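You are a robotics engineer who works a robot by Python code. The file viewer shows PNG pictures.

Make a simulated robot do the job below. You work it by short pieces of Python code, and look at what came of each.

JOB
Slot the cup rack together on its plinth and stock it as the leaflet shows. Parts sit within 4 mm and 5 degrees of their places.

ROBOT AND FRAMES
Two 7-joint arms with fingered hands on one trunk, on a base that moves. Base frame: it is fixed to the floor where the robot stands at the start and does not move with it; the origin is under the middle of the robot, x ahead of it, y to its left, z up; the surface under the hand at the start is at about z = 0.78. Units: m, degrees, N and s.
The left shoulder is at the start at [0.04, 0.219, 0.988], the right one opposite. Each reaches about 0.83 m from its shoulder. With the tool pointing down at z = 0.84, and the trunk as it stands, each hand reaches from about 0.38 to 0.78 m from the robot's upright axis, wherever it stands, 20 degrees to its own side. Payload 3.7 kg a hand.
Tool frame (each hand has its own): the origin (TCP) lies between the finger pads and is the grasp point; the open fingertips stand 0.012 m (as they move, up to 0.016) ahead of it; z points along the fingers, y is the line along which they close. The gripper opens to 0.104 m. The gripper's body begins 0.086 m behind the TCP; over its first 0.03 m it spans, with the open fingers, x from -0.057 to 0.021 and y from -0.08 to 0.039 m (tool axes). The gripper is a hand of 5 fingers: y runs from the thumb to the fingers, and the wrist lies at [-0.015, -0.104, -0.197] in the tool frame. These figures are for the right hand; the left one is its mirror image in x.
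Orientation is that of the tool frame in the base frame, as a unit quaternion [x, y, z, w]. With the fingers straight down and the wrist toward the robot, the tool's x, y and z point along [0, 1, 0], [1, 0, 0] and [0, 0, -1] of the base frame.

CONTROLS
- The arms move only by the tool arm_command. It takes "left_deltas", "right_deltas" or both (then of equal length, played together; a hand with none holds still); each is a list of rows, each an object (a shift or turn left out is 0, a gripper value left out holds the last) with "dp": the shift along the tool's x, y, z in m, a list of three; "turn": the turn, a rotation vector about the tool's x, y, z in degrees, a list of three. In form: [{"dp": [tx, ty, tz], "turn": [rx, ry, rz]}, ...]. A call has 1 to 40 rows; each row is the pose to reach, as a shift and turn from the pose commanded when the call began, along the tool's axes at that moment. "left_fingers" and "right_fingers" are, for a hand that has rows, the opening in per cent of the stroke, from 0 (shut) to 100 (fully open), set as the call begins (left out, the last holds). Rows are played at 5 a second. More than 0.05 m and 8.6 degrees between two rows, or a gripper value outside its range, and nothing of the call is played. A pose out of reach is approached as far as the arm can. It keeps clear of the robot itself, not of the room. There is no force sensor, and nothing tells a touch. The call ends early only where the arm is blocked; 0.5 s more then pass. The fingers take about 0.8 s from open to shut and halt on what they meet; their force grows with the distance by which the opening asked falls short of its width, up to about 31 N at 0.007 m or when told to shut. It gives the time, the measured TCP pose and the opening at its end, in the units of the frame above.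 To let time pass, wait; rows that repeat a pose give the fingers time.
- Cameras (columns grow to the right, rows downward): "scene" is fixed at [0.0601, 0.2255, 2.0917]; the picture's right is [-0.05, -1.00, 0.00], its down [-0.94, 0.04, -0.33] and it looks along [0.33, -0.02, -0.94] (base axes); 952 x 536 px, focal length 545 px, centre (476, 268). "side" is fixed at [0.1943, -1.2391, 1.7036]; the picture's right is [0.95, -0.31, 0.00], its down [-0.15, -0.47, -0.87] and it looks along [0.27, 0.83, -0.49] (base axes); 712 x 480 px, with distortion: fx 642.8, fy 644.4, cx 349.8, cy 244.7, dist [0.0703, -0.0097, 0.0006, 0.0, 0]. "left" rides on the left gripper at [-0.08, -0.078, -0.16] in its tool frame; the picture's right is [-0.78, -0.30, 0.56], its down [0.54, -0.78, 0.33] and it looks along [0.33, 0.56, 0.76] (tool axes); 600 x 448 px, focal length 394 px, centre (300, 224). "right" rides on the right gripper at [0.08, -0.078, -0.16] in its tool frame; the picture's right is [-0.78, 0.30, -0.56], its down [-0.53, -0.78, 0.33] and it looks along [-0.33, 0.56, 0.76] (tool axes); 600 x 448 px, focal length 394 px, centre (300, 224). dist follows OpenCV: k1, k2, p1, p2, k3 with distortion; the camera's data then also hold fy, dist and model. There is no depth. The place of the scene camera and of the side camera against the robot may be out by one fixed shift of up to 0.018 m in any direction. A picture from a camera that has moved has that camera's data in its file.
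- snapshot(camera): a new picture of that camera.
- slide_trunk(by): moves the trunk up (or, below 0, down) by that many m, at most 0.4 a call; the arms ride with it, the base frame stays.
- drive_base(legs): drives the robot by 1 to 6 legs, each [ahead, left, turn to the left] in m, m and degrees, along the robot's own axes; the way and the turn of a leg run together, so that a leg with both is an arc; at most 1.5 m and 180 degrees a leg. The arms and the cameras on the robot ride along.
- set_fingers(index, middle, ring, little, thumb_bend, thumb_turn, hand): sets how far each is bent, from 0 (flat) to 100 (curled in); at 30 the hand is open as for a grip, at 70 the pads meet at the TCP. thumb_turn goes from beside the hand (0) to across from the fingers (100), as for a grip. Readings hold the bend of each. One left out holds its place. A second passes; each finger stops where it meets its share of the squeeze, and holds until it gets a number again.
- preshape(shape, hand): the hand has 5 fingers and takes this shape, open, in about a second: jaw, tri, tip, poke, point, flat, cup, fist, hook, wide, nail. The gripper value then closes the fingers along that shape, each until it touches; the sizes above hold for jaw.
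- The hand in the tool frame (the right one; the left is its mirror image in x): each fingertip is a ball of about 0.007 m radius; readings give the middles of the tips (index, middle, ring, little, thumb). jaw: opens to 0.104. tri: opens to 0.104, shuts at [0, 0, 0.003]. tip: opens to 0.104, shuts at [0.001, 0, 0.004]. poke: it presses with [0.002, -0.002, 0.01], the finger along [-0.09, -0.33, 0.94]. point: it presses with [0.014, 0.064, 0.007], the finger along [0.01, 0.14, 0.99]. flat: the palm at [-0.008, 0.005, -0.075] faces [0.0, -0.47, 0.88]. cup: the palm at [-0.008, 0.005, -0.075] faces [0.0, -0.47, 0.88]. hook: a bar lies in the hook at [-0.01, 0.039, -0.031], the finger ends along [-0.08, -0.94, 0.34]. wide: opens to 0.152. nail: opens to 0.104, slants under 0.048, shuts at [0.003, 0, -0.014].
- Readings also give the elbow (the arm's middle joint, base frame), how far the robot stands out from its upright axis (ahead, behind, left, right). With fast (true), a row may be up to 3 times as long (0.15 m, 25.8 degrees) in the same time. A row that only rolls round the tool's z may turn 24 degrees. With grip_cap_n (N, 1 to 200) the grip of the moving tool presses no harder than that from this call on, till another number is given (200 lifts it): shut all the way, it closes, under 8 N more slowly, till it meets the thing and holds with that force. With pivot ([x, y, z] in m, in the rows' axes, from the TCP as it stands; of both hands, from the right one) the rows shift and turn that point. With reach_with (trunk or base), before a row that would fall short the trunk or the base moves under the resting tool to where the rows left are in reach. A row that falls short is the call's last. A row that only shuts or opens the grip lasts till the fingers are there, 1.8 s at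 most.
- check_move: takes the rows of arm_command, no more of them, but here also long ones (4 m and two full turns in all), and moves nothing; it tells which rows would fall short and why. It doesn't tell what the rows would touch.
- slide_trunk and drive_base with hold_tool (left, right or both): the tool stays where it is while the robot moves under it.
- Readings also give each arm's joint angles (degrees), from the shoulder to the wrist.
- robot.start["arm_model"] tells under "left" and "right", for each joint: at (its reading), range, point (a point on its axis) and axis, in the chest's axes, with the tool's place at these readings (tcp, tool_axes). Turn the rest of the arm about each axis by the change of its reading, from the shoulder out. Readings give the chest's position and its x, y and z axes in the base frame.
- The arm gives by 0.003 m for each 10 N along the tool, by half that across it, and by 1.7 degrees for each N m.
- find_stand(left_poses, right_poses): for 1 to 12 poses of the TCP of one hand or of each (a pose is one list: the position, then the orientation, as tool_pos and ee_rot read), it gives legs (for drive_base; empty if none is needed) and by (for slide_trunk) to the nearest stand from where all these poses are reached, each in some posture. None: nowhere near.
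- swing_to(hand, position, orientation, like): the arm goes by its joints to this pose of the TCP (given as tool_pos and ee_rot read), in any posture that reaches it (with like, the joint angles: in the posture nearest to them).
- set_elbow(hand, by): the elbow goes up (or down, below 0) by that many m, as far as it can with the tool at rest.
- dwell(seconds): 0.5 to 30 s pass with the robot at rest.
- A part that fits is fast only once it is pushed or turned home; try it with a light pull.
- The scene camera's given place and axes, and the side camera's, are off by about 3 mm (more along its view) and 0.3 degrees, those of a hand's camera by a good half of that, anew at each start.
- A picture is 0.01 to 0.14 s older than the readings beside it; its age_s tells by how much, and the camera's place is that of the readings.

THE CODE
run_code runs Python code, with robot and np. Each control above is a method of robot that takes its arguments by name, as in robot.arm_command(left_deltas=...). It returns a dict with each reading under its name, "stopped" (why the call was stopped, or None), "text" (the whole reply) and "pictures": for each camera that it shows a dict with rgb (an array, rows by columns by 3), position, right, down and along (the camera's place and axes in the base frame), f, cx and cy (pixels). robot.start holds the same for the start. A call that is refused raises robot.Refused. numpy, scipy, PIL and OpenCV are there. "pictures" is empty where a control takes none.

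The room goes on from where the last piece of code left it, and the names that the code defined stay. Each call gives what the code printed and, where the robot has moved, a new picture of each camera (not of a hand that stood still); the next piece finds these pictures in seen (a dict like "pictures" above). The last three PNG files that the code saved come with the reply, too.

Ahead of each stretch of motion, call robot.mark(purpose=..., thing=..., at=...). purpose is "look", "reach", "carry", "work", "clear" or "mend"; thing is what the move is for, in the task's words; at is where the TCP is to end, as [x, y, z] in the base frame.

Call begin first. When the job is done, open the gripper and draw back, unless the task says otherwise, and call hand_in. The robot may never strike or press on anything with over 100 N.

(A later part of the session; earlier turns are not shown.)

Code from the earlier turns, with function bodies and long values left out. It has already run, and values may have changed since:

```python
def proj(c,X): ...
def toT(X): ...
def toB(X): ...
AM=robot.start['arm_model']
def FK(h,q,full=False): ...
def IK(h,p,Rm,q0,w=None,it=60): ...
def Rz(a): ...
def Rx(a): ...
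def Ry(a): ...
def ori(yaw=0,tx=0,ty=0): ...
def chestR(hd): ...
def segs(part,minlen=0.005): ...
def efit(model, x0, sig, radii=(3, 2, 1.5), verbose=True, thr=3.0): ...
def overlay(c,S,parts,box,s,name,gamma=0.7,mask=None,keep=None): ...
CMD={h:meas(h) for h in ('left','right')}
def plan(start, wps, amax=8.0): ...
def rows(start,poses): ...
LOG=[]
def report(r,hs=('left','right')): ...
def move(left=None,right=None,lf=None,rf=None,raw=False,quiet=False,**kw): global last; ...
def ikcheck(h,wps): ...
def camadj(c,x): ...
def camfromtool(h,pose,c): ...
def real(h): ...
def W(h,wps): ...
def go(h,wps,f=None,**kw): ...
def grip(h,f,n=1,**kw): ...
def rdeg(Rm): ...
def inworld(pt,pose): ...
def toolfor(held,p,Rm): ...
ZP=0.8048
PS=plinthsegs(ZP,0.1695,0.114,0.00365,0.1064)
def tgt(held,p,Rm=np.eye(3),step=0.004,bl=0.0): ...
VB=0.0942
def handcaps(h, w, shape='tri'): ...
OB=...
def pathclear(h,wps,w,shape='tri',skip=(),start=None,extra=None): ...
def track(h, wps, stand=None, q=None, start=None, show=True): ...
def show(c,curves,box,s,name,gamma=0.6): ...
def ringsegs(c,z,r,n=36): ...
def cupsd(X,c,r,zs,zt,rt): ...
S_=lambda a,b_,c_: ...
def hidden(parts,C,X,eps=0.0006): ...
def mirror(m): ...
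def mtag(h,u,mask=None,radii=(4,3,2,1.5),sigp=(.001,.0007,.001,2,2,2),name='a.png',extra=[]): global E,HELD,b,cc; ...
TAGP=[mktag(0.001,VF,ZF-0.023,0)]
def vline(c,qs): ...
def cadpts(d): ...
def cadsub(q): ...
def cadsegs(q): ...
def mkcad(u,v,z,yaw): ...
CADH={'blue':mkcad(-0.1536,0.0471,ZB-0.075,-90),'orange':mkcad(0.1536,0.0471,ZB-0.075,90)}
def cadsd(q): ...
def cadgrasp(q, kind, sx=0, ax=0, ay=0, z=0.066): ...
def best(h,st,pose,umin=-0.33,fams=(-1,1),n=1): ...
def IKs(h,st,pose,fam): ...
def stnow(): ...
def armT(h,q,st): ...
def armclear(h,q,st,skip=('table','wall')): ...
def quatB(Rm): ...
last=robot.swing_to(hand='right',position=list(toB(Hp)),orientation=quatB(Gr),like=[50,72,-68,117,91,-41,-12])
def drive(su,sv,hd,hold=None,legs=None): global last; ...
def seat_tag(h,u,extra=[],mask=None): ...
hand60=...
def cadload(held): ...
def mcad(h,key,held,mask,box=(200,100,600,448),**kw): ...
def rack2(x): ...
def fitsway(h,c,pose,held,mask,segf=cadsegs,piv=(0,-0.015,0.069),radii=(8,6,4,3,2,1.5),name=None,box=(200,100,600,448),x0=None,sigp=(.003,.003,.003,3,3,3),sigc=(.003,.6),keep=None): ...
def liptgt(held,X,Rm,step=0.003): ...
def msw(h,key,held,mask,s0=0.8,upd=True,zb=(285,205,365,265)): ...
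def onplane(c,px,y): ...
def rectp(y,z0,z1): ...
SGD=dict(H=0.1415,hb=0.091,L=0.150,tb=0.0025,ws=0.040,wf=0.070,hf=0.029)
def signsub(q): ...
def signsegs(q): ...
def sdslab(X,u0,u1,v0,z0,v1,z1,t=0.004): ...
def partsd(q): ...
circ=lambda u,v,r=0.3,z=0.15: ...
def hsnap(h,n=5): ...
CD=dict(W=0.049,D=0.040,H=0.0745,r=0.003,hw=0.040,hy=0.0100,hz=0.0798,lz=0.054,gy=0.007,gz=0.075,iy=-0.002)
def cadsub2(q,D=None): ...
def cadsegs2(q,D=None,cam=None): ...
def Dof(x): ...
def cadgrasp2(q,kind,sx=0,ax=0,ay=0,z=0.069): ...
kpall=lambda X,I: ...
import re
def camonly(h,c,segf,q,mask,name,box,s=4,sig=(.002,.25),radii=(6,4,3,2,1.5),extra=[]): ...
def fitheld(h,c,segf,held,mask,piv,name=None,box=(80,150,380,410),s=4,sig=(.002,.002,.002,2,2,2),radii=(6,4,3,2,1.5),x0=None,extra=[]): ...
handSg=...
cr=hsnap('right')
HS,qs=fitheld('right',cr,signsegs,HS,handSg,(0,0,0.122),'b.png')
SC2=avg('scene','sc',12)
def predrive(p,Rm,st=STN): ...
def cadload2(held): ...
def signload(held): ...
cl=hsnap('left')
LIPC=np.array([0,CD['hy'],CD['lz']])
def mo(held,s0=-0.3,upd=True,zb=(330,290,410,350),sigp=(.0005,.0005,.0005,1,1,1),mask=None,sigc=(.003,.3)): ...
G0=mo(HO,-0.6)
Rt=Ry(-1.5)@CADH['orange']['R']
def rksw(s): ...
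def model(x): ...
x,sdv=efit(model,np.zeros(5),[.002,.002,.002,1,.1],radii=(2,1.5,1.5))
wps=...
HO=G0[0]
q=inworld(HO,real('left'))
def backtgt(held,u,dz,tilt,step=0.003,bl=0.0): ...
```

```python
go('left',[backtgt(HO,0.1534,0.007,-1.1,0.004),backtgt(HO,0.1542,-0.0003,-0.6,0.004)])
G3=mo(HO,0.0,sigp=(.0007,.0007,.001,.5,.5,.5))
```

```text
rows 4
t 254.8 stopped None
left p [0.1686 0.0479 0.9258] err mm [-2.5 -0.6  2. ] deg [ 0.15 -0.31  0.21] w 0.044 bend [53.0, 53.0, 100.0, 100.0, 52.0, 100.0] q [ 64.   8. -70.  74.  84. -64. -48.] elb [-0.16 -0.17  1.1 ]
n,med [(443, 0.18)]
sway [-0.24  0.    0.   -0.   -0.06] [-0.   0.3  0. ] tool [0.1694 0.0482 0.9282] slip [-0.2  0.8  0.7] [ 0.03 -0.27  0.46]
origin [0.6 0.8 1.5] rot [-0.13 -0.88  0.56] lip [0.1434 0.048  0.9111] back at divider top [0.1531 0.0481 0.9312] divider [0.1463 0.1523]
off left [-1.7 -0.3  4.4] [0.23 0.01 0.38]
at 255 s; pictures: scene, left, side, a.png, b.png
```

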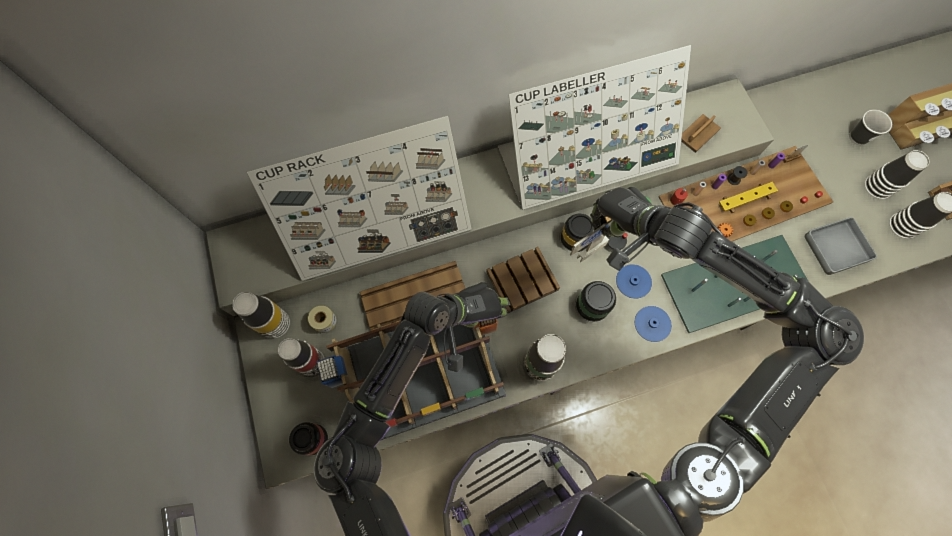

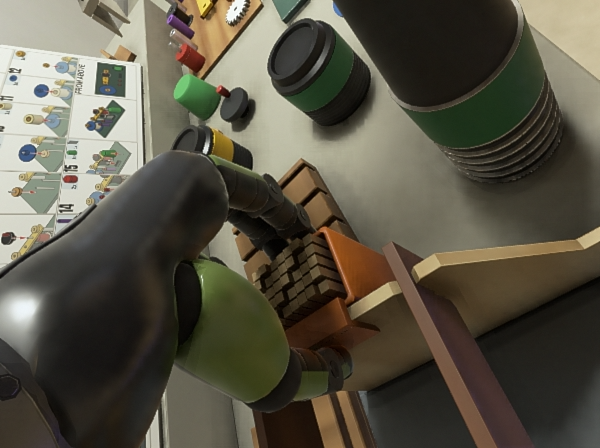

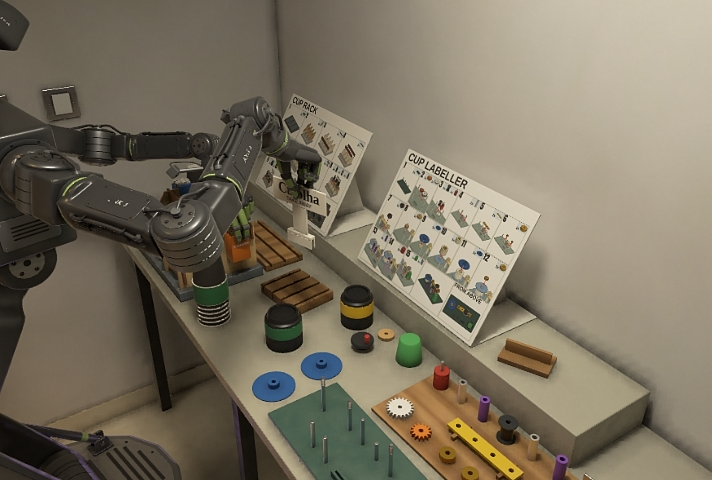

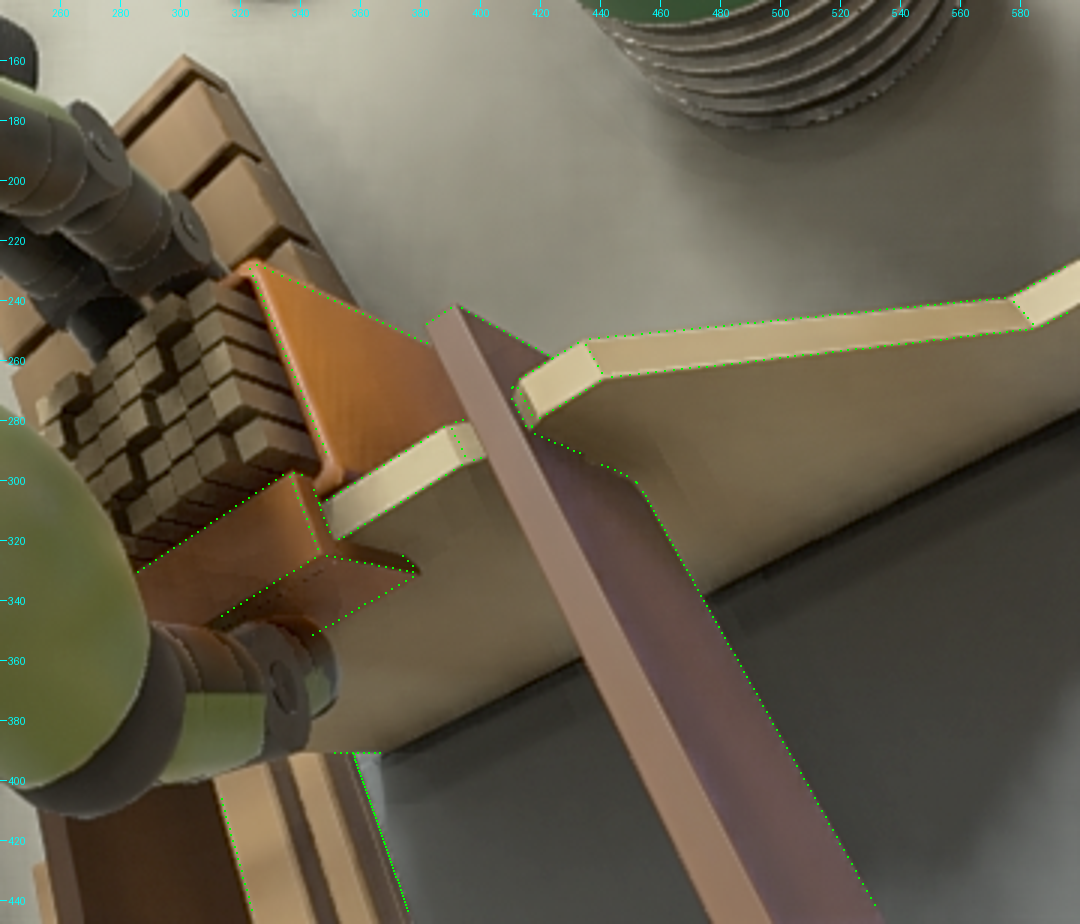

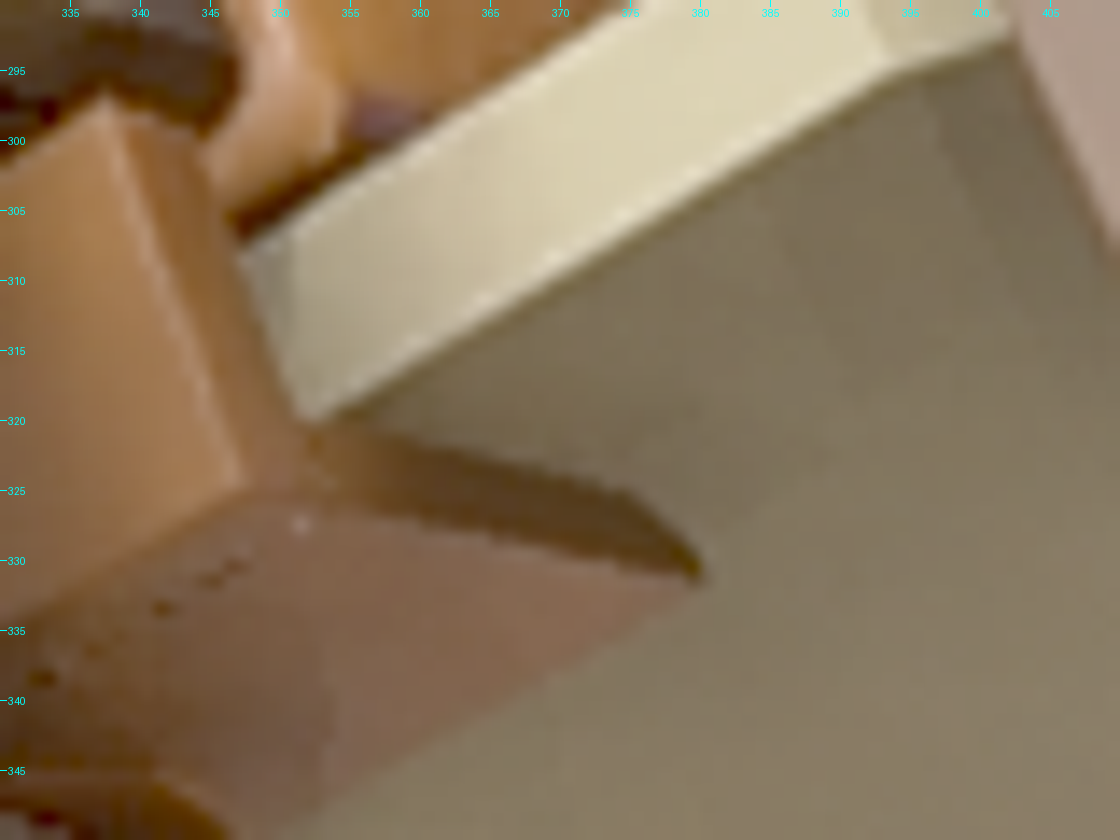

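```python
OB['orange']=partsd(CADH['orange'])
p_,R_=real('left'); print(stnow())
def camview(h,pose,X):
    c=camfromtool(h,pose,cl if h=='left' else cr); return np.round(np.array(proj(c,toB(np.array(X)))).ravel()),np.round(toT(c['position']),3)
for pw,yw,ph in [((-0.22,0.05,1.04),-90,7),((-0.22,0.07,1.04),-60,20),((-0.23,0.08,1.04),-45,25),((-0.24,0.09,1.04),-30,25),((-0.24,0.09,1.04),0,20)]:
    Rw=Rz(yw)@Ry(ph)@ori(0)
    wps=[(p_+[0,0,0.06],R_,0.02,0.02),((0.09,0.05,1.04),R_,0.04,0.05),(pw,Rw,0.04,0)]
    print(pw,yw,ph,camview('left',(np.array(pw),Rw),(-0.03,VB,0.935))); track('left',wps+[((-0.243,0.112,0.935),Rw,0.02,0)])
```

```text
(np.float64(0.14364552077875148), np.float64(-0.44573242568371946), np.float64(10.45), 0.24159999999999993)
(-0.22, 0.05, 1.04) -90 7 (array([285., 165.]), array([-0.298, -0.049,  1.189]))
left q [  76.   23.  -58.   18.   98.  -91. -111.] err 0.009 margin 12 elbow [-0.24 -0.18  1.17] min u -0.316 min z 1.105
(-0.22, 0.07, 1.04) -60 20 (array([394.,  55.]), array([-0.223, -0.081,  1.163]))
left q [ 59.  45. -55.  70.  88. -57. -66.] err 0.0 margin 30 elbow [-0.32 -0.28  1.12] min u -0.352 min z 1.105
(-0.23, 0.08, 1.04) -45 25 (array([469., -20.]), array([-0.186, -0.074,  1.151]))
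left q [ 58.  49. -61.  82.  68. -48. -36.] err 0.0 margin 30 elbow [-0.34 -0.3   1.12] min u -0.356 min z 1.105
(-0.24, 0.09, 1.04) -30 25 (array([586., -81.]), array([-0.158, -0.048,  1.151]))
left q [ 60.  48. -64.  86.  50. -51.  -8.] err 0.0 margin 30 elbow [-0.33 -0.29  1.12] min u -0.349 min z 1.105
(-0.24, 0.09, 1.04) 0 20 (array([872., -16.]), array([-0.11 ,  0.012,  1.163]))
left q [ 64.  42. -69.  85.  36. -67.  29.] err 0.0 margin 30 elbow [-0.31 -0.26  1.13] min u -0.33 min z 1.105
at 255 s; pictures: none, as the robot has not moved
```

```python
def swivel(h,pose,st=None,q0=None,n=14,step=6):
    st=st or stnow(); su,sv,hd,dz=st; Rc=chestR(hd); pc=np.array([su,sv,0.987+dz]); rg=np.array(AM[h]['range'])
    p=Rc.T@(np.array(pose[0])-pc); Rm=Rc.T@pose[1]
    q,e=IK(h,p,Rm,np.array(q0 if q0 is not None else last[h+'_joint angles']),it=200); out=[]
    for sgn in (1,-1):
        qq=q.copy()
        for i in range(n):
            if not(sgn==-1 and i==0):
                el=Rc@FK(h,qq,True)[2][3]+pc; out.append((qq.copy(),el,e,np.minimum(qq-rg[:,0],rg[:,1]-qq).min()))
            q1=qq.copy(); q1[2]+=sgn*step*2; qq,e=IK(h,p,Rm,q1,it=60)
    out.sort(key=lambda o:o[1][2]); return out
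def showsw(h,pose,st=None,q0=None,k=3):
    for q,el,e,m in swivel(h,pose,st,q0)[::k]:
        if e<0.002: print('   ',np.round(q),np.round(el,3),round(m))
for nm,pose in [('now',real('left')),('red hover',((-0.243,0.112,1.03),Rz(-45)@Ry(25)@ori(0))),('red over bay',((-0.1,0.047,1.115),Rz(-45)@Ry(25)@ori(0))),('lid',((-0.28,-0.064,0.86),ori(-30)))]:
    print(nm); showsw('left',pose)
```

```text
now
    [ 40. -17. -20.  73.  37. -95. -66.] [-0.018 -0.221  1.012] 6
    [ 43. -12. -28.  73.  45. -92. -61.] [-0.045 -0.213  1.015] 11
    [ 48.  -5. -39.  73.  56. -84. -55.] [-0.083 -0.2    1.028] 18
    [ 54.   1. -52.  73.  68. -76. -51.] [-0.117 -0.185  1.052] 24
    [ 61.   6. -65.  73.  79. -67. -48.] [-0.144 -0.17   1.085] 29
    [ 70.   9. -79.  73.  91. -57. -47.] [-0.16  -0.157  1.124] 32
    [ 78.   9. -93.  73. 104. -48. -49.] [-0.164 -0.147  1.165] 32
    [  86.    8. -104.   73.  117.  -41.  -52.] [-0.16  -0.14   1.201] 31
    [  91.    6. -114.   73.  129.  -36.  -58.] [-0.151 -0.137  1.229] 29
red hover
    [ 46.  16.   2.  86.  33. -93. -60.] [-0.206 -0.232  1.032] 22
    [ 47.  25.  -8.  86.  43. -87. -52.] [-0.245 -0.249  1.045] 28
    [ 49.  34. -20.  86.  52. -79. -45.] [-0.283 -0.265  1.069] 36
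    [ 55.  42. -35.  86.  61. -71. -39.] [-0.316 -0.278  1.104] 44
    [ 64.  49. -53.  86.  70. -61. -35.] [-0.339 -0.287  1.146] 54
    [ 77.  53. -73.  86.  77. -52. -32.] [-0.352 -0.291  1.189] 58
    [ 90.  54. -93.  86.  85. -44. -30.] [-0.355 -0.291  1.23 ] 54
    [ 103.   52. -113.   86.   94.  -35.  -30.] [-0.35  -0.287  1.271] 34
    [ 114.   48. -130.   86.  104.  -27.  -32.] [-0.337 -0.281  1.309] 17
red over bay
    [  51.   14.  -15.  111.   35. -109.  -29.] [-0.193 -0.211  1.049] 6
    [  53.   21.  -22.  111.   43. -103.  -22.] [-0.23  -0.22   1.067] 12
    [ 58.  29. -31. 111.  50. -97. -16.] [-0.267 -0.23   1.094] 18
    [ 65.  37. -42. 111.  56. -88.  -9.] [-0.3   -0.241  1.132] 27
    [ 75.  44. -57. 111.  62. -79.  -4.] [-0.324 -0.253  1.178] 33
    [ 88.  48. -74. 111.  68. -69.   1.] [-0.338 -0.264  1.227] 33
    [102.  49. -91. 111.  72. -60.   5.] [-0.34  -0.273  1.275] 33
    [ 116.   48. -109.  111.   76.  -50.    8.] [-0.333 -0.282  1.324] 33
    [ 128.   43. -126.  111.   81.  -39.   11.] [-0.314 -0.289  1.372] 21
lid
    [  9.  39.   4.  96.  63. -77. -39.] [-0.286 -0.427  0.991] 38
    [  9.  48.  -4.  96.  69. -69. -35.] [-0.317 -0.437  1.021] 46
    [ 11.  57. -16.  96.  76. -59. -31.] [-0.346 -0.44   1.06 ] 48
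    [ 19.  66. -32.  96.  83. -49. -29.] [-0.369 -0.436  1.104] 48
    [ 33.  71. -52.  96.  89. -41. -28.] [-0.381 -0.426  1.139] 48
    [ 49.  74. -73.  96.  94. -35. -29.] [-0.387 -0.417  1.165] 48
    [ 66.  74. -93.  96.  99. -30. -30.] [-0.39  -0.407  1.186] 48
    [  82.   73. -113.   96.  105.  -25.  -32.] [-0.39  -0.395  1.207] 34
    [  96.   71. -131.   96.  114.  -20.  -37.] [-0.388 -0.381  1.229] 16
at 255 s; pictures: none, as the robot has not moved
```

```python
qlow=np.array([50,-3,-43,73,60,-81,-54.])
for pw,yw,ph in [((-0.22,0.06,1.04),-75,15),((-0.22,0.07,1.04),-60,20),((-0.24,0.09,1.04),-60,20)]:
    Rw=Rz(yw)@Ry(ph)@ori(0)
    wps=[(p_+[0,0,0.06],R_,0.02,0.02),((0.09,0.06,1.04),R_,0.04,0.05),(pw,Rw,0.04,0)]
    print(pw,yw,ph,camview('left',(np.array(pw),Rw),(-0.03,VB,0.935)))
    q1=track('left',wps,q=qlow); print(armclear('left',q1,stnow()))
    track('left',wps+[((-0.243,0.112,0.935),Rw,0.02,0),((-0.243,0.112,1.115),Rw,0.03,0),((-0.1,0.047,1.115),Rw,0.03,0),((-0.1,0.047,0.96),Rw,0.03,0)],q=qlow)
SGH=dict(p=np.array([0,VB,0.9312-0.023]),R=np.eye(3),sub=signsub)
cr=hsnap('right'); HS,qs=fitheld('right',cr,signsegs,HS,handSg,(0,0,0.122),'b.png',sig=(.0007,.0007,.0007,1,1,1))
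tS=tgt(HS,SGH['p']+[0,0,0.040],SGH['R'],0.02)
wr=[(tS[0]+[0.06,0,0.04],tS[1],0.04,0.04),(tS[0]+[0,0,0.02],tS[1],0.03,0.01),tS]
pathclear('right',wr,0.004,extra=signload(HS)); track('right',wr+[tgt(HS,SGH['p'],SGH['R'])])
```

```text
(-0.22, 0.06, 1.04) -75 15 (array([338., 109.]), array([-0.265, -0.075,  1.174]))
left q [ 54.  34. -18.  77.  75. -98. -70.] err 0.0001 margin 17 elbow [-0.29 -0.26  1.09] min u -0.289 min z 1.04
[(218, 'redlid'), (237, 'blue')]
left q [ 41.  27. -24.  92.  66. -88. -59.] err 0.0 margin 12 elbow [-0.25 -0.27  1.02] min u -0.289 min z 1.024
(-0.22, 0.07, 1.04) -60 20 (array([394.,  55.]), array([-0.223, -0.081,  1.163]))
left q [ 48.  35. -17.  88.  66. -89. -55.] err 0.0001 margin 19 elbow [-0.29 -0.27  1.07] min u -0.291 min z 1.04
[(214, 'redlid'), (236, 'blue')]
left q [ 36.  29. -25. 103.  53. -80. -42.] err 0.0 margin 16 elbow [-0.25 -0.29  1.01] min u -0.291 min z 1.012
(-0.24, 0.09, 1.04) -60 20 (array([415.,  19.]), array([-0.243, -0.061,  1.163]))
left q [ 52.  35. -18.  80.  66. -88. -60.] err 0.0001 margin 19 elbow [-0.29 -0.26  1.08] min u -0.29 min z 1.041
[(216, 'redlid'), (234, 'blue')]
left q [ 36.  29. -25. 103.  53. -80. -42.] err 0.0 margin 17 elbow [-0.25 -0.29  1.01] min u -0.288 min z 1.012
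n,med [(300, 0.46)]
right slip [0.3 1.8 2.2] [-1.49  0.37  3.09] sd [0.1 0.2 0.4] [0.07 0.1  0.13]
14 rows [(17.3, 'load-rack', '', 13), (46.4, 'load-orange', '', 8), (111.2, 'load-blue', '', 13), (122.5, 'load-grncup', '', 3), (126.7, 'rack', 't3', 13), (135.8, 'load-grnlid', '', 0)]
right q [ 80.   3. -80.  82.  37. -98.  86.] err 0.0 margin 10 elbow [ 0.29 -0.06  1.18] min u 0.289 min z 1.179
at 255 s; pictures: b.png
```

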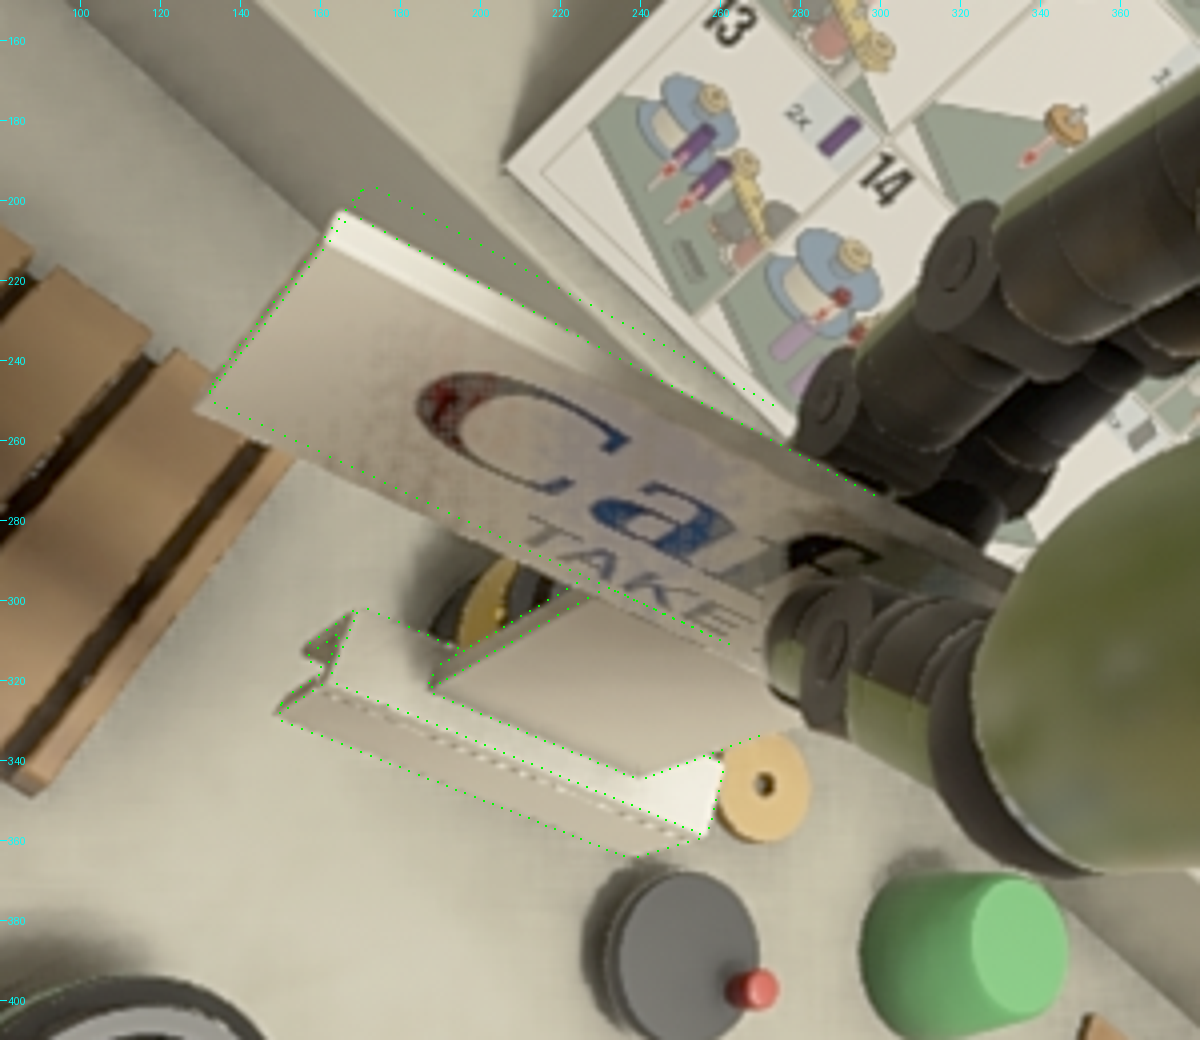

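```python
print(last['right_fingertips'],last['right_bend'])
HS,qs=fitheld('right',cr,signsegs,HS,handSg,(0,0,0.122),'b.png',sig=(.003,.003,.003,2,2,2),x0=np.array([-0.0003,-0.002,-0.0022,1.3,-0.3,0.5]),radii=(4,3,2,1.5))
print(rdeg((Rx(3)@ori(0))@HS['R']), HS['p']+HS['R']@[0,0,SGD['H']-0.02])
for t in LOG[-9:]:
    print(re.search(r't: ([0-9.]+)',t).group(1),re.search(r'right_fingertips[^\[]*(\[\[.*?\]\])',t).group(1))
```

```text
[[0.0088, 0.0073, 0.0035], [-0.0088, 0.008, 0.003], [-0.0242, -0.0043, -0.0646], [-0.037, -0.0053, -0.0702], [0.0, -0.0065, 0.0031]] [70.0, 69.0, 100.0, 100.0, 70.0, 100.0]
n,med [(359, 0.35)]
right slip [ 0.1 -1.3 -3. ] [ 1.37 -0.23  0.02] sd [0.1 0.3 0.5] [0.07 0.1  0.09]
[-0.3  -0.44  4.52] [-0.0012  0.0012  0.0027]
232.7 [[0.0096, 0.0202, 0.0045], [-0.0091, 0.02, 0.0039], [-0.0249, -0.0075, -0.0558], [-0.0358, -0.0083, -0.0625], [-0.0013, -0.0212, 0.0028]]
239.4 [[0.0096, 0.0202, 0.0045], [-0.0091, 0.02, 0.0039], [-0.0249, -0.0075, -0.0558], [-0.0358, -0.0083, -0.0625], [-0.0013, -0.0212, 0.0028]]
240.9 [[0.0096, 0.0202, 0.0045], [-0.0091, 0.02, 0.0039], [-0.0249, -0.0075, -0.0558], [-0.0358, -0.0083, -0.0625], [-0.0013, -0.0212, 0.0028]]
242.2 [[0.0086, 0.0079, 0.0032], [-0.0087, 0.0085, 0.0036], [-0.0255, -0.007, -0.0562], [-0.0367, -0.0084, -0.0627], [-0.0005, -0.0071, 0.0029]]
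243.8 [[0.0103, 0.0081, 0.004], [-0.0092, 0.0078, 0.0035], [-0.0251, -0.0052, -0.0652], [-0.037, -0.0053, -0.0702], [0.0004, -0.0064, 0.0032]]
246.6 [[0.0081, 0.0082, 0.0042], [-0.0092, 0.0078, 0.0035], [-0.0242, -0.0043, -0.0646], [-0.037, -0.0053, -0.0702], [0.0004, -0.0064, 0.0032]]
252.0 [[0.0075, 0.0069, 0.0034], [-0.0088, 0.008, 0.003], [-0.0242, -0.0043, -0.0646], [-0.037, -0.0053, -0.0702], [-0.0003, -0.0064, 0.003]]
253.7 [[0.0075, 0.0069, 0.0034], [-0.0088, 0.008, 0.003], [-0.0242, -0.0043, -0.0646], [-0.037, -0.0053, -0.0702], [-0.0003, -0.0064, 0.003]]
254.8 [[0.0088, 0.0073, 0.0035], [-0.0088, 0.008, 0.003], [-0.0242, -0.0043, -0.0646], [-0.037, -0.0053, -0.0702], [0.0, -0.0065, 0.0031]]
at 255 s; pictures: b.png
```

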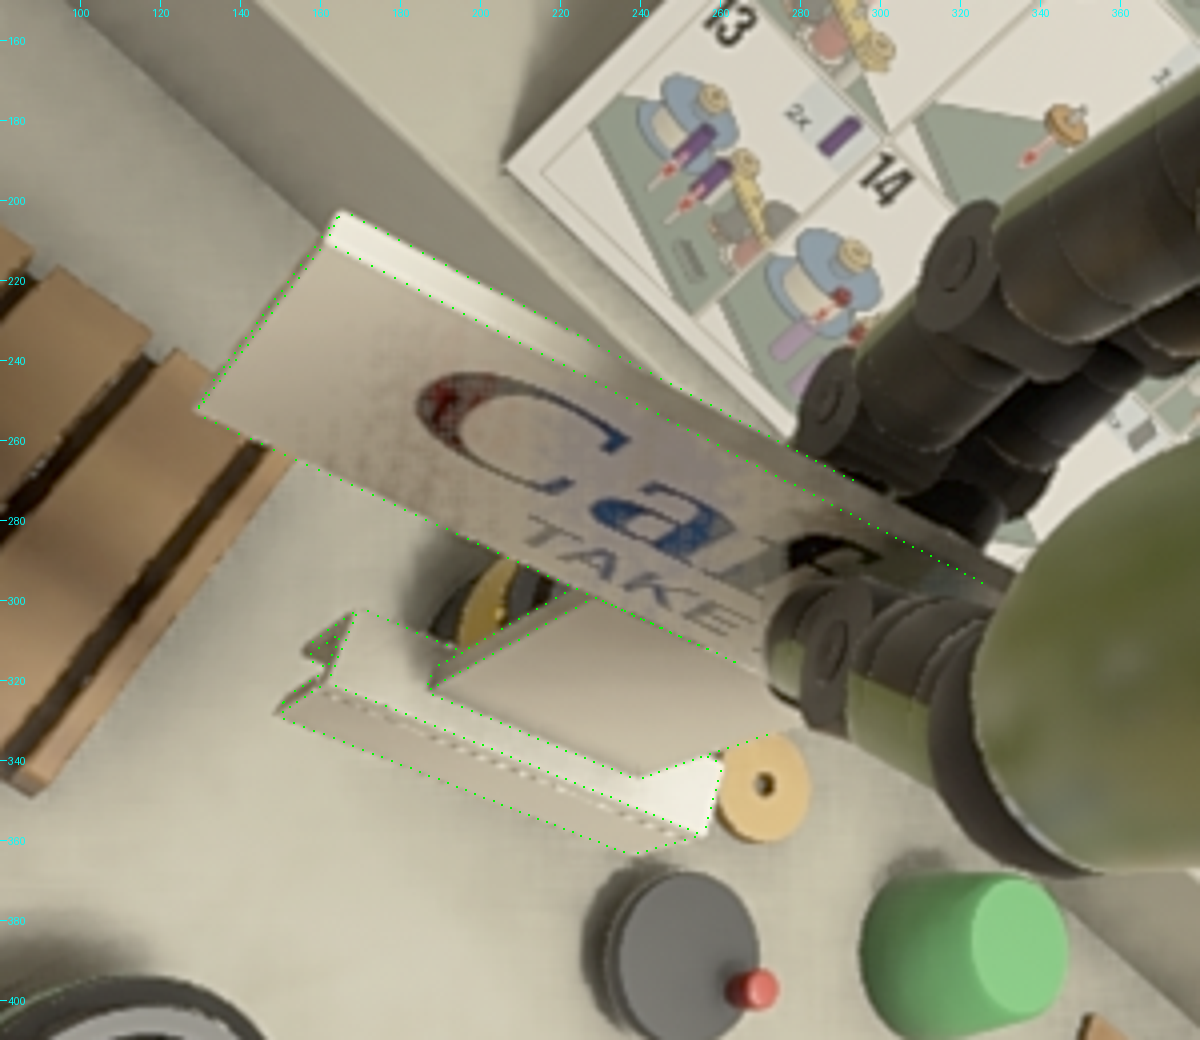

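```python
robot.mark(purpose='clear',thing='orange caddy',at=list(map(float,toB((-0.22,0.06,1.04)))))
grip('left',66,1)
last=robot.set_elbow(hand='left',by=-0.06); report(last)
G4=mo(G3[0],0.0,sigp=(.001,.001,.001,.7,.7,.7),mask=hand60,upd=False)
```

```text
rows 1
t 256.1 stopped None
left p [0.1688 0.0474 0.9256] err mm [-2.4 -1.1  1.8] deg [ 0.15 -0.31  0.21] w 0.0717 bend [43.0, 43.0, 97.0, 97.0, 42.0, 99.0] q [ 64.   8. -70.  74.  84. -64. -48.] elb [-0.16 -0.17  1.1 ]
t 257.2 stopped None
left p [0.1696 0.0471 0.9246] err mm [-1.5 -1.4  0.8] deg [-0.09 -0.39  0.2 ] w 0.0717 bend [43.0, 43.0, 95.0, 96.0, 42.0, 99.0] q [ 50.  -0. -46.  74.  63. -80. -53.] elb [-0.11 -0.19  1.04]
right p [0.425  0.0889 1.1256] err mm [-2.2  1.   1.3] deg [-0.17 -0.16  0.09] w 0.0 bend [70.0, 69.0, 100.0, 100.0, 70.0, 100.0] q [ 77.  78. -58. 113.  74. -75.  33.] elb [ 0.64 -0.23  1.22]
n,med [(437, 0.18)]
sway [ 0.67 -0.    0.    0.   -0.04] [-0.   0.2  0. ] tool [0.17   0.0477 0.9278] slip [ 0.6 -0.8  0.9] [0.53 0.6  0.68]
origin [ 1.1 -0.2  2.1] rot [ 0.27 -0.33  1.18] lip [0.1444 0.0464 0.9118] back at divider top [0.1543 0.0465 0.9312] divider [0.1485 0.1545]
at 257 s; pictures: scene, left, side, a.png, b.png
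```

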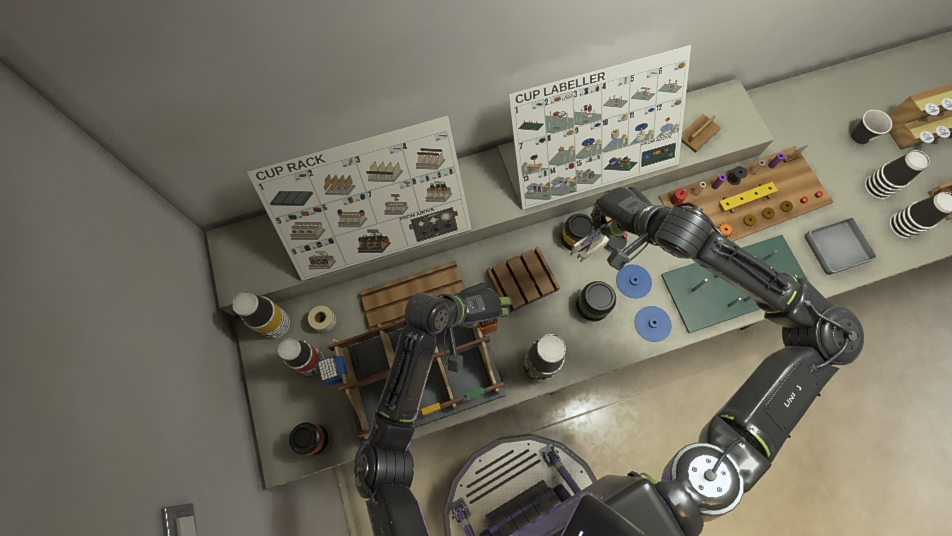

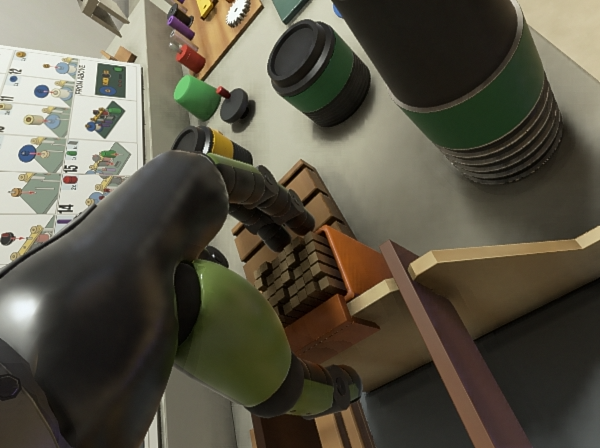

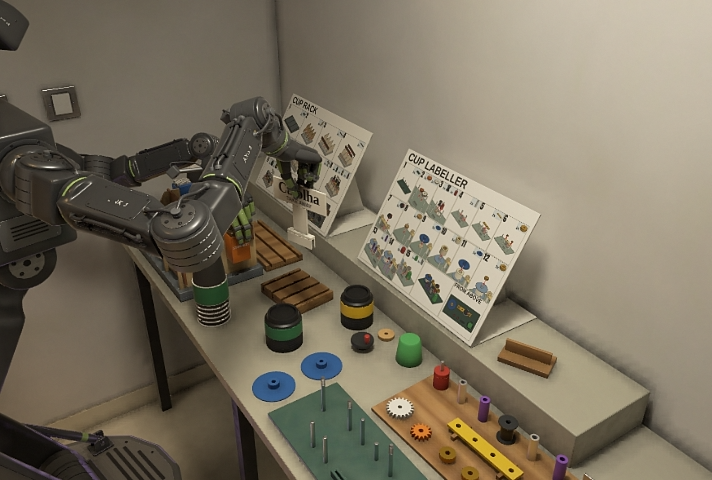

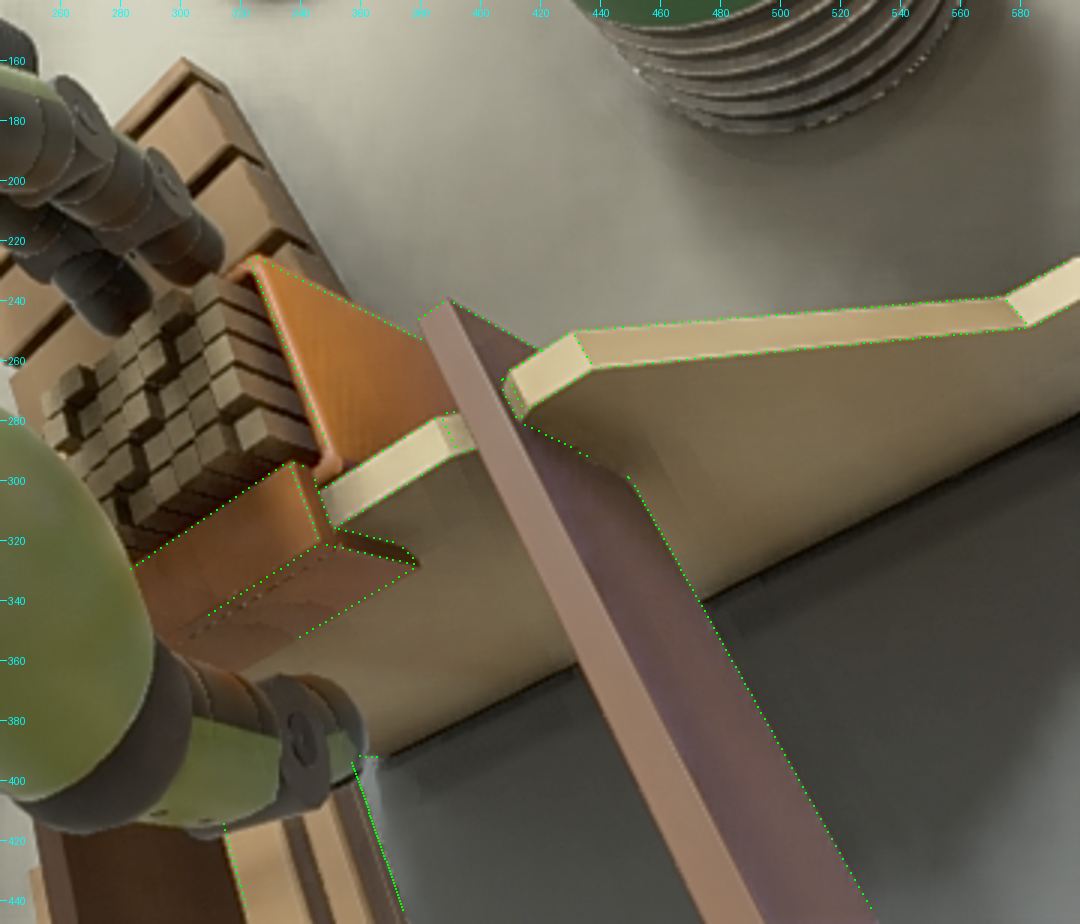

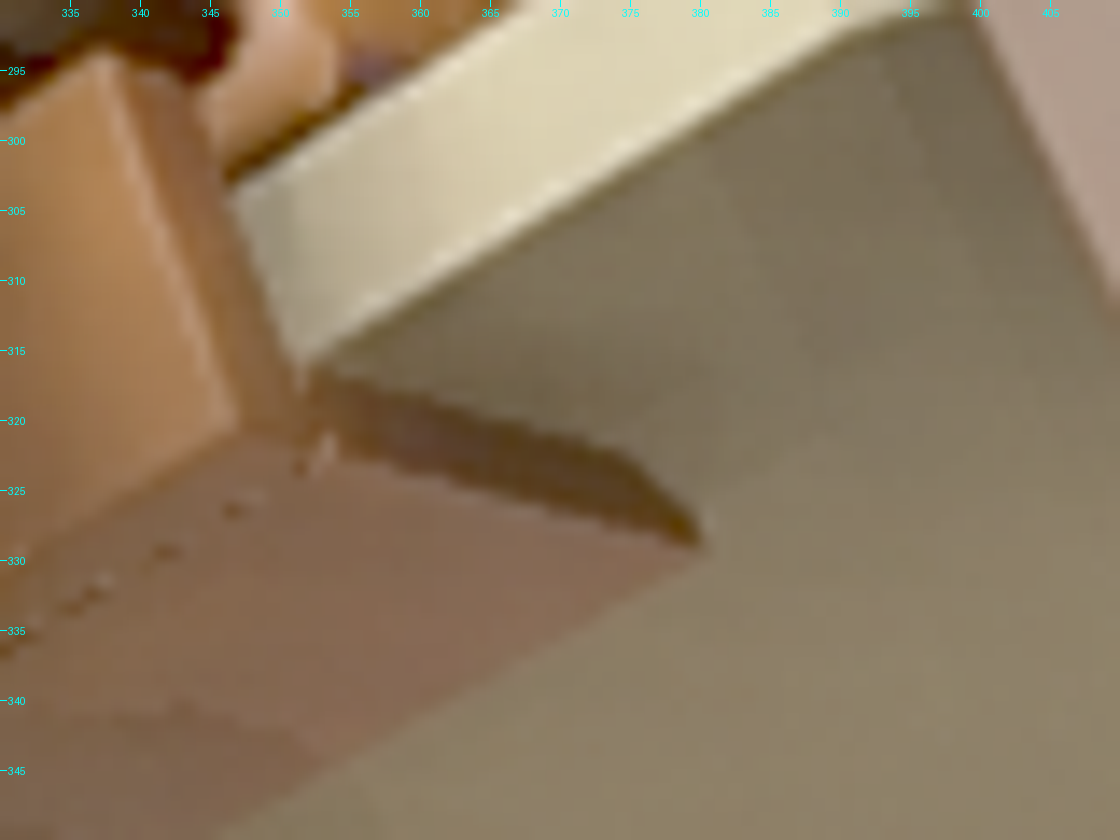

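```python
p_,R_=real('left'); Rw=Rz(-75)@Ry(15)@ori(0)
wl=[(p_+[0,0,0.06],R_,0.025,0.02),((0.09,0.06,1.04),R_,0.04,0.05),((-0.225,0.06,1.04),Rw,0.04,0)]
tS=tgt(HS,SGH['p']+[0,0,0.040],SGH['R'],0.02)
wr=[(tS[0]+[0.07,0,0.04],tS[1],0.04,0.04),(tS[0]+[0,0,0.02],tS[1],0.03,0.01),tS]
def twohand(RL,RR,wL,wR,loadR=None,loadL=None):
    n=max(len(RL),len(RR)); RL=list(RL)+[RL[-1]]*(n-len(RL)); RR=list(RR)+[RR[-1]]*(n-len(RR)); o=[]
    Pl,rl,_=handcaps('left',wL,'tri'); Pr,rr,_=handcaps('right',wR,'tri')
    if loadR is not None: Pr=np.r_[Pr,loadR]; rr=np.r_[rr,np.zeros(len(loadR))]
    if loadL is not None: Pl=np.r_[Pl,loadL]; rl=np.r_[rl,np.zeros(len(loadL))]
    for a,b_ in zip(RL,RR):
        A=Pl@a[1].T+a[0]; B=Pr@b_[1].T+b_[0]; o.append((np.linalg.norm(A[:,None]-B[None],axis=2)-rl[:,None]-rr[None]).min())
    return np.round(np.array(o)*1000)
RL=plan(CMD['left'],W('left',wl)); RR=[CMD['right']]*5+list(plan(CMD['right'],W('right',wr)))
print(len(RL),len(RR),twohand(RL,RR,0.07,0.004,signload(HS)))
pathclear('left',wl,0.07); track('left',wl); ikcheck('left',wl); ikcheck('right',wr+[tgt(HS,SGH['p'],SGH['R'])]); track('right',wr)
```

```text
14 19 [164. 151. 148. 168. 200. 220. 223. 224. 224. 223. 224. 224. 217. 191. 160. 131. 103.  86.  85.]
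14 rows [(9.0, 'orange', 't3', 0), (12.5, 'rack', 't3', 0), (54.0, 'wall', 'wrist', 13), (78.4, 'blue', 'i3', 12), (81.4, 'grncup', 'i1', 0), (88.3, 'redcup', 't3', 12)]
left q [ 55.  37. -21.  77.  78. -96. -70.] err 0.0001 margin 19 elbow [-0.3  -0.26  1.1 ] min u -0.298 min z 1.047
left 14 every row is in reach
right 24 right hand would fall short: row 10, 11, 12, 13, 14, 15, 16, 17, 18, 19, 20, 21, 22, 23, 24 (row 10: the arm would meet the other arm; short by 0.028 m and 1.0 degrees; the last pose is in reach with the trunk moved by -0.05 m; with reach_with the robot looks for a place from which the rows are in reach)
right q [  85.    3.  -76.   81.   41. -100.   84.] err 0.0 margin 10 elbow [ 0.29 -0.06  1.2 ] min u 0.291 min z 1.203
at 257 s; pictures: scene, side
```

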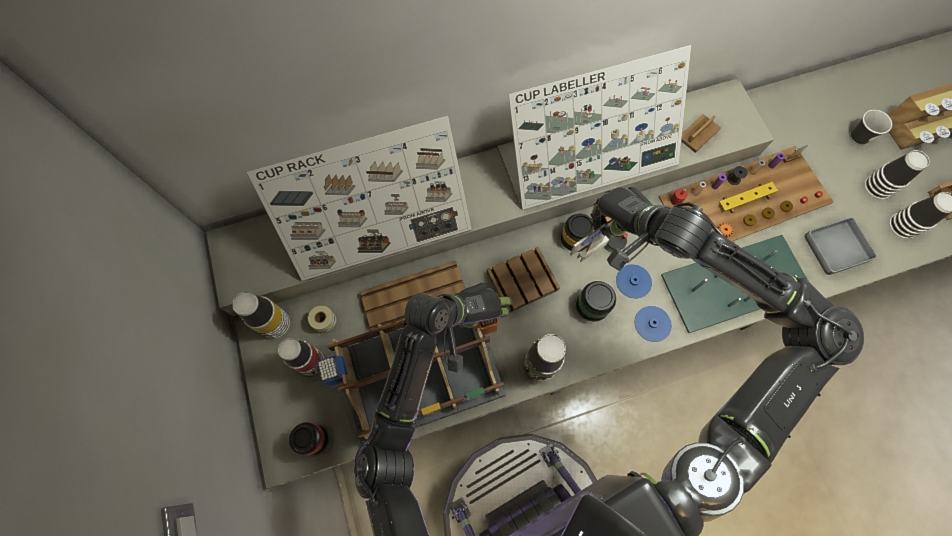

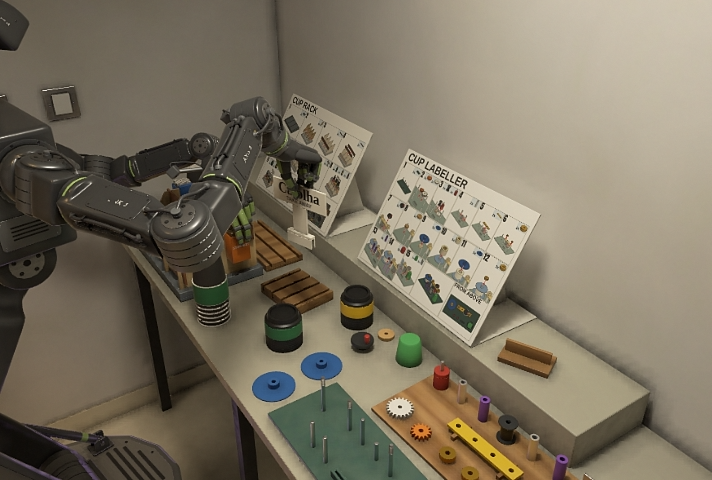

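```python
n=max(len(RL),len(RR)); RL=list(RL)+[RL[-1]]*(n-len(RL))
ck=robot.check_move(left_deltas=rows(CMD['left'],RL),right_deltas=rows(CMD['right'],RR)); print(ck['text'][:400])
if 'fall short' not in ck['text']:
    robot.mark(purpose='carry',thing='sign',at=list(map(float,toB(toolfor(HS,SGH['p'],SGH['R'])[0]))))
    move(left=RL,right=RR,raw=True)
    cl=hsnap('left'); cr=hsnap('right'); qs=inworld(HS,real('right'))
    S=list(signsegs(qs))+[s for p in rack2(np.zeros(7)) for s in segs(p)]
    show(cr,S,(0,150,400,448),3,'a.png',0.7); show(cl,S,(200,0,600,300),3,'b.png',0.7)
```

```text
every row is in reach
left fingertips at the last pose, as now bent (base frame): [[0.269, 0.539, 1.03], [0.283, 0.549, 1.035], [0.258, 0.59, 1.097], [0.265, 0.596, 1.105], [0.232, 0.616, 1.033]]
right fingertips at the last pose, as now bent (base frame): [[0.353, 0.387, 1.071], [0.358, 0.371, 1.07], [0.346, 0.35, 1.139], [0.347, 0.338, 1.143], [0.343, 0.376, 1.071]]
rows 19
t 262.2 stopped None
left p [-0.2255  0.0604  1.0356] err mm [-2.2  0.1  0. ] deg [-0.2  -0.24  0.17] w 0.0717 bend [43.0, 43.0, 95.0, 96.0, 42.0, 99.0] q [ 56.  41. -28.  78.  84. -91. -69.] elb [-0.31 -0.27  1.11]
right p [-0.0049  0.0924  1.0748] err mm [-1.1  0.4 -0. ] deg [-0.19 -0.27 -0.01] w 0.0 bend [70.0, 69.0, 100.0, 100.0, 70.0, 100.0] q [  87.    2.  -79.   81.   44. -100.   86.] elb [ 0.29 -0.05  1.22]
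at 262 s; pictures: scene, right, left, side, a.png, b.png
```

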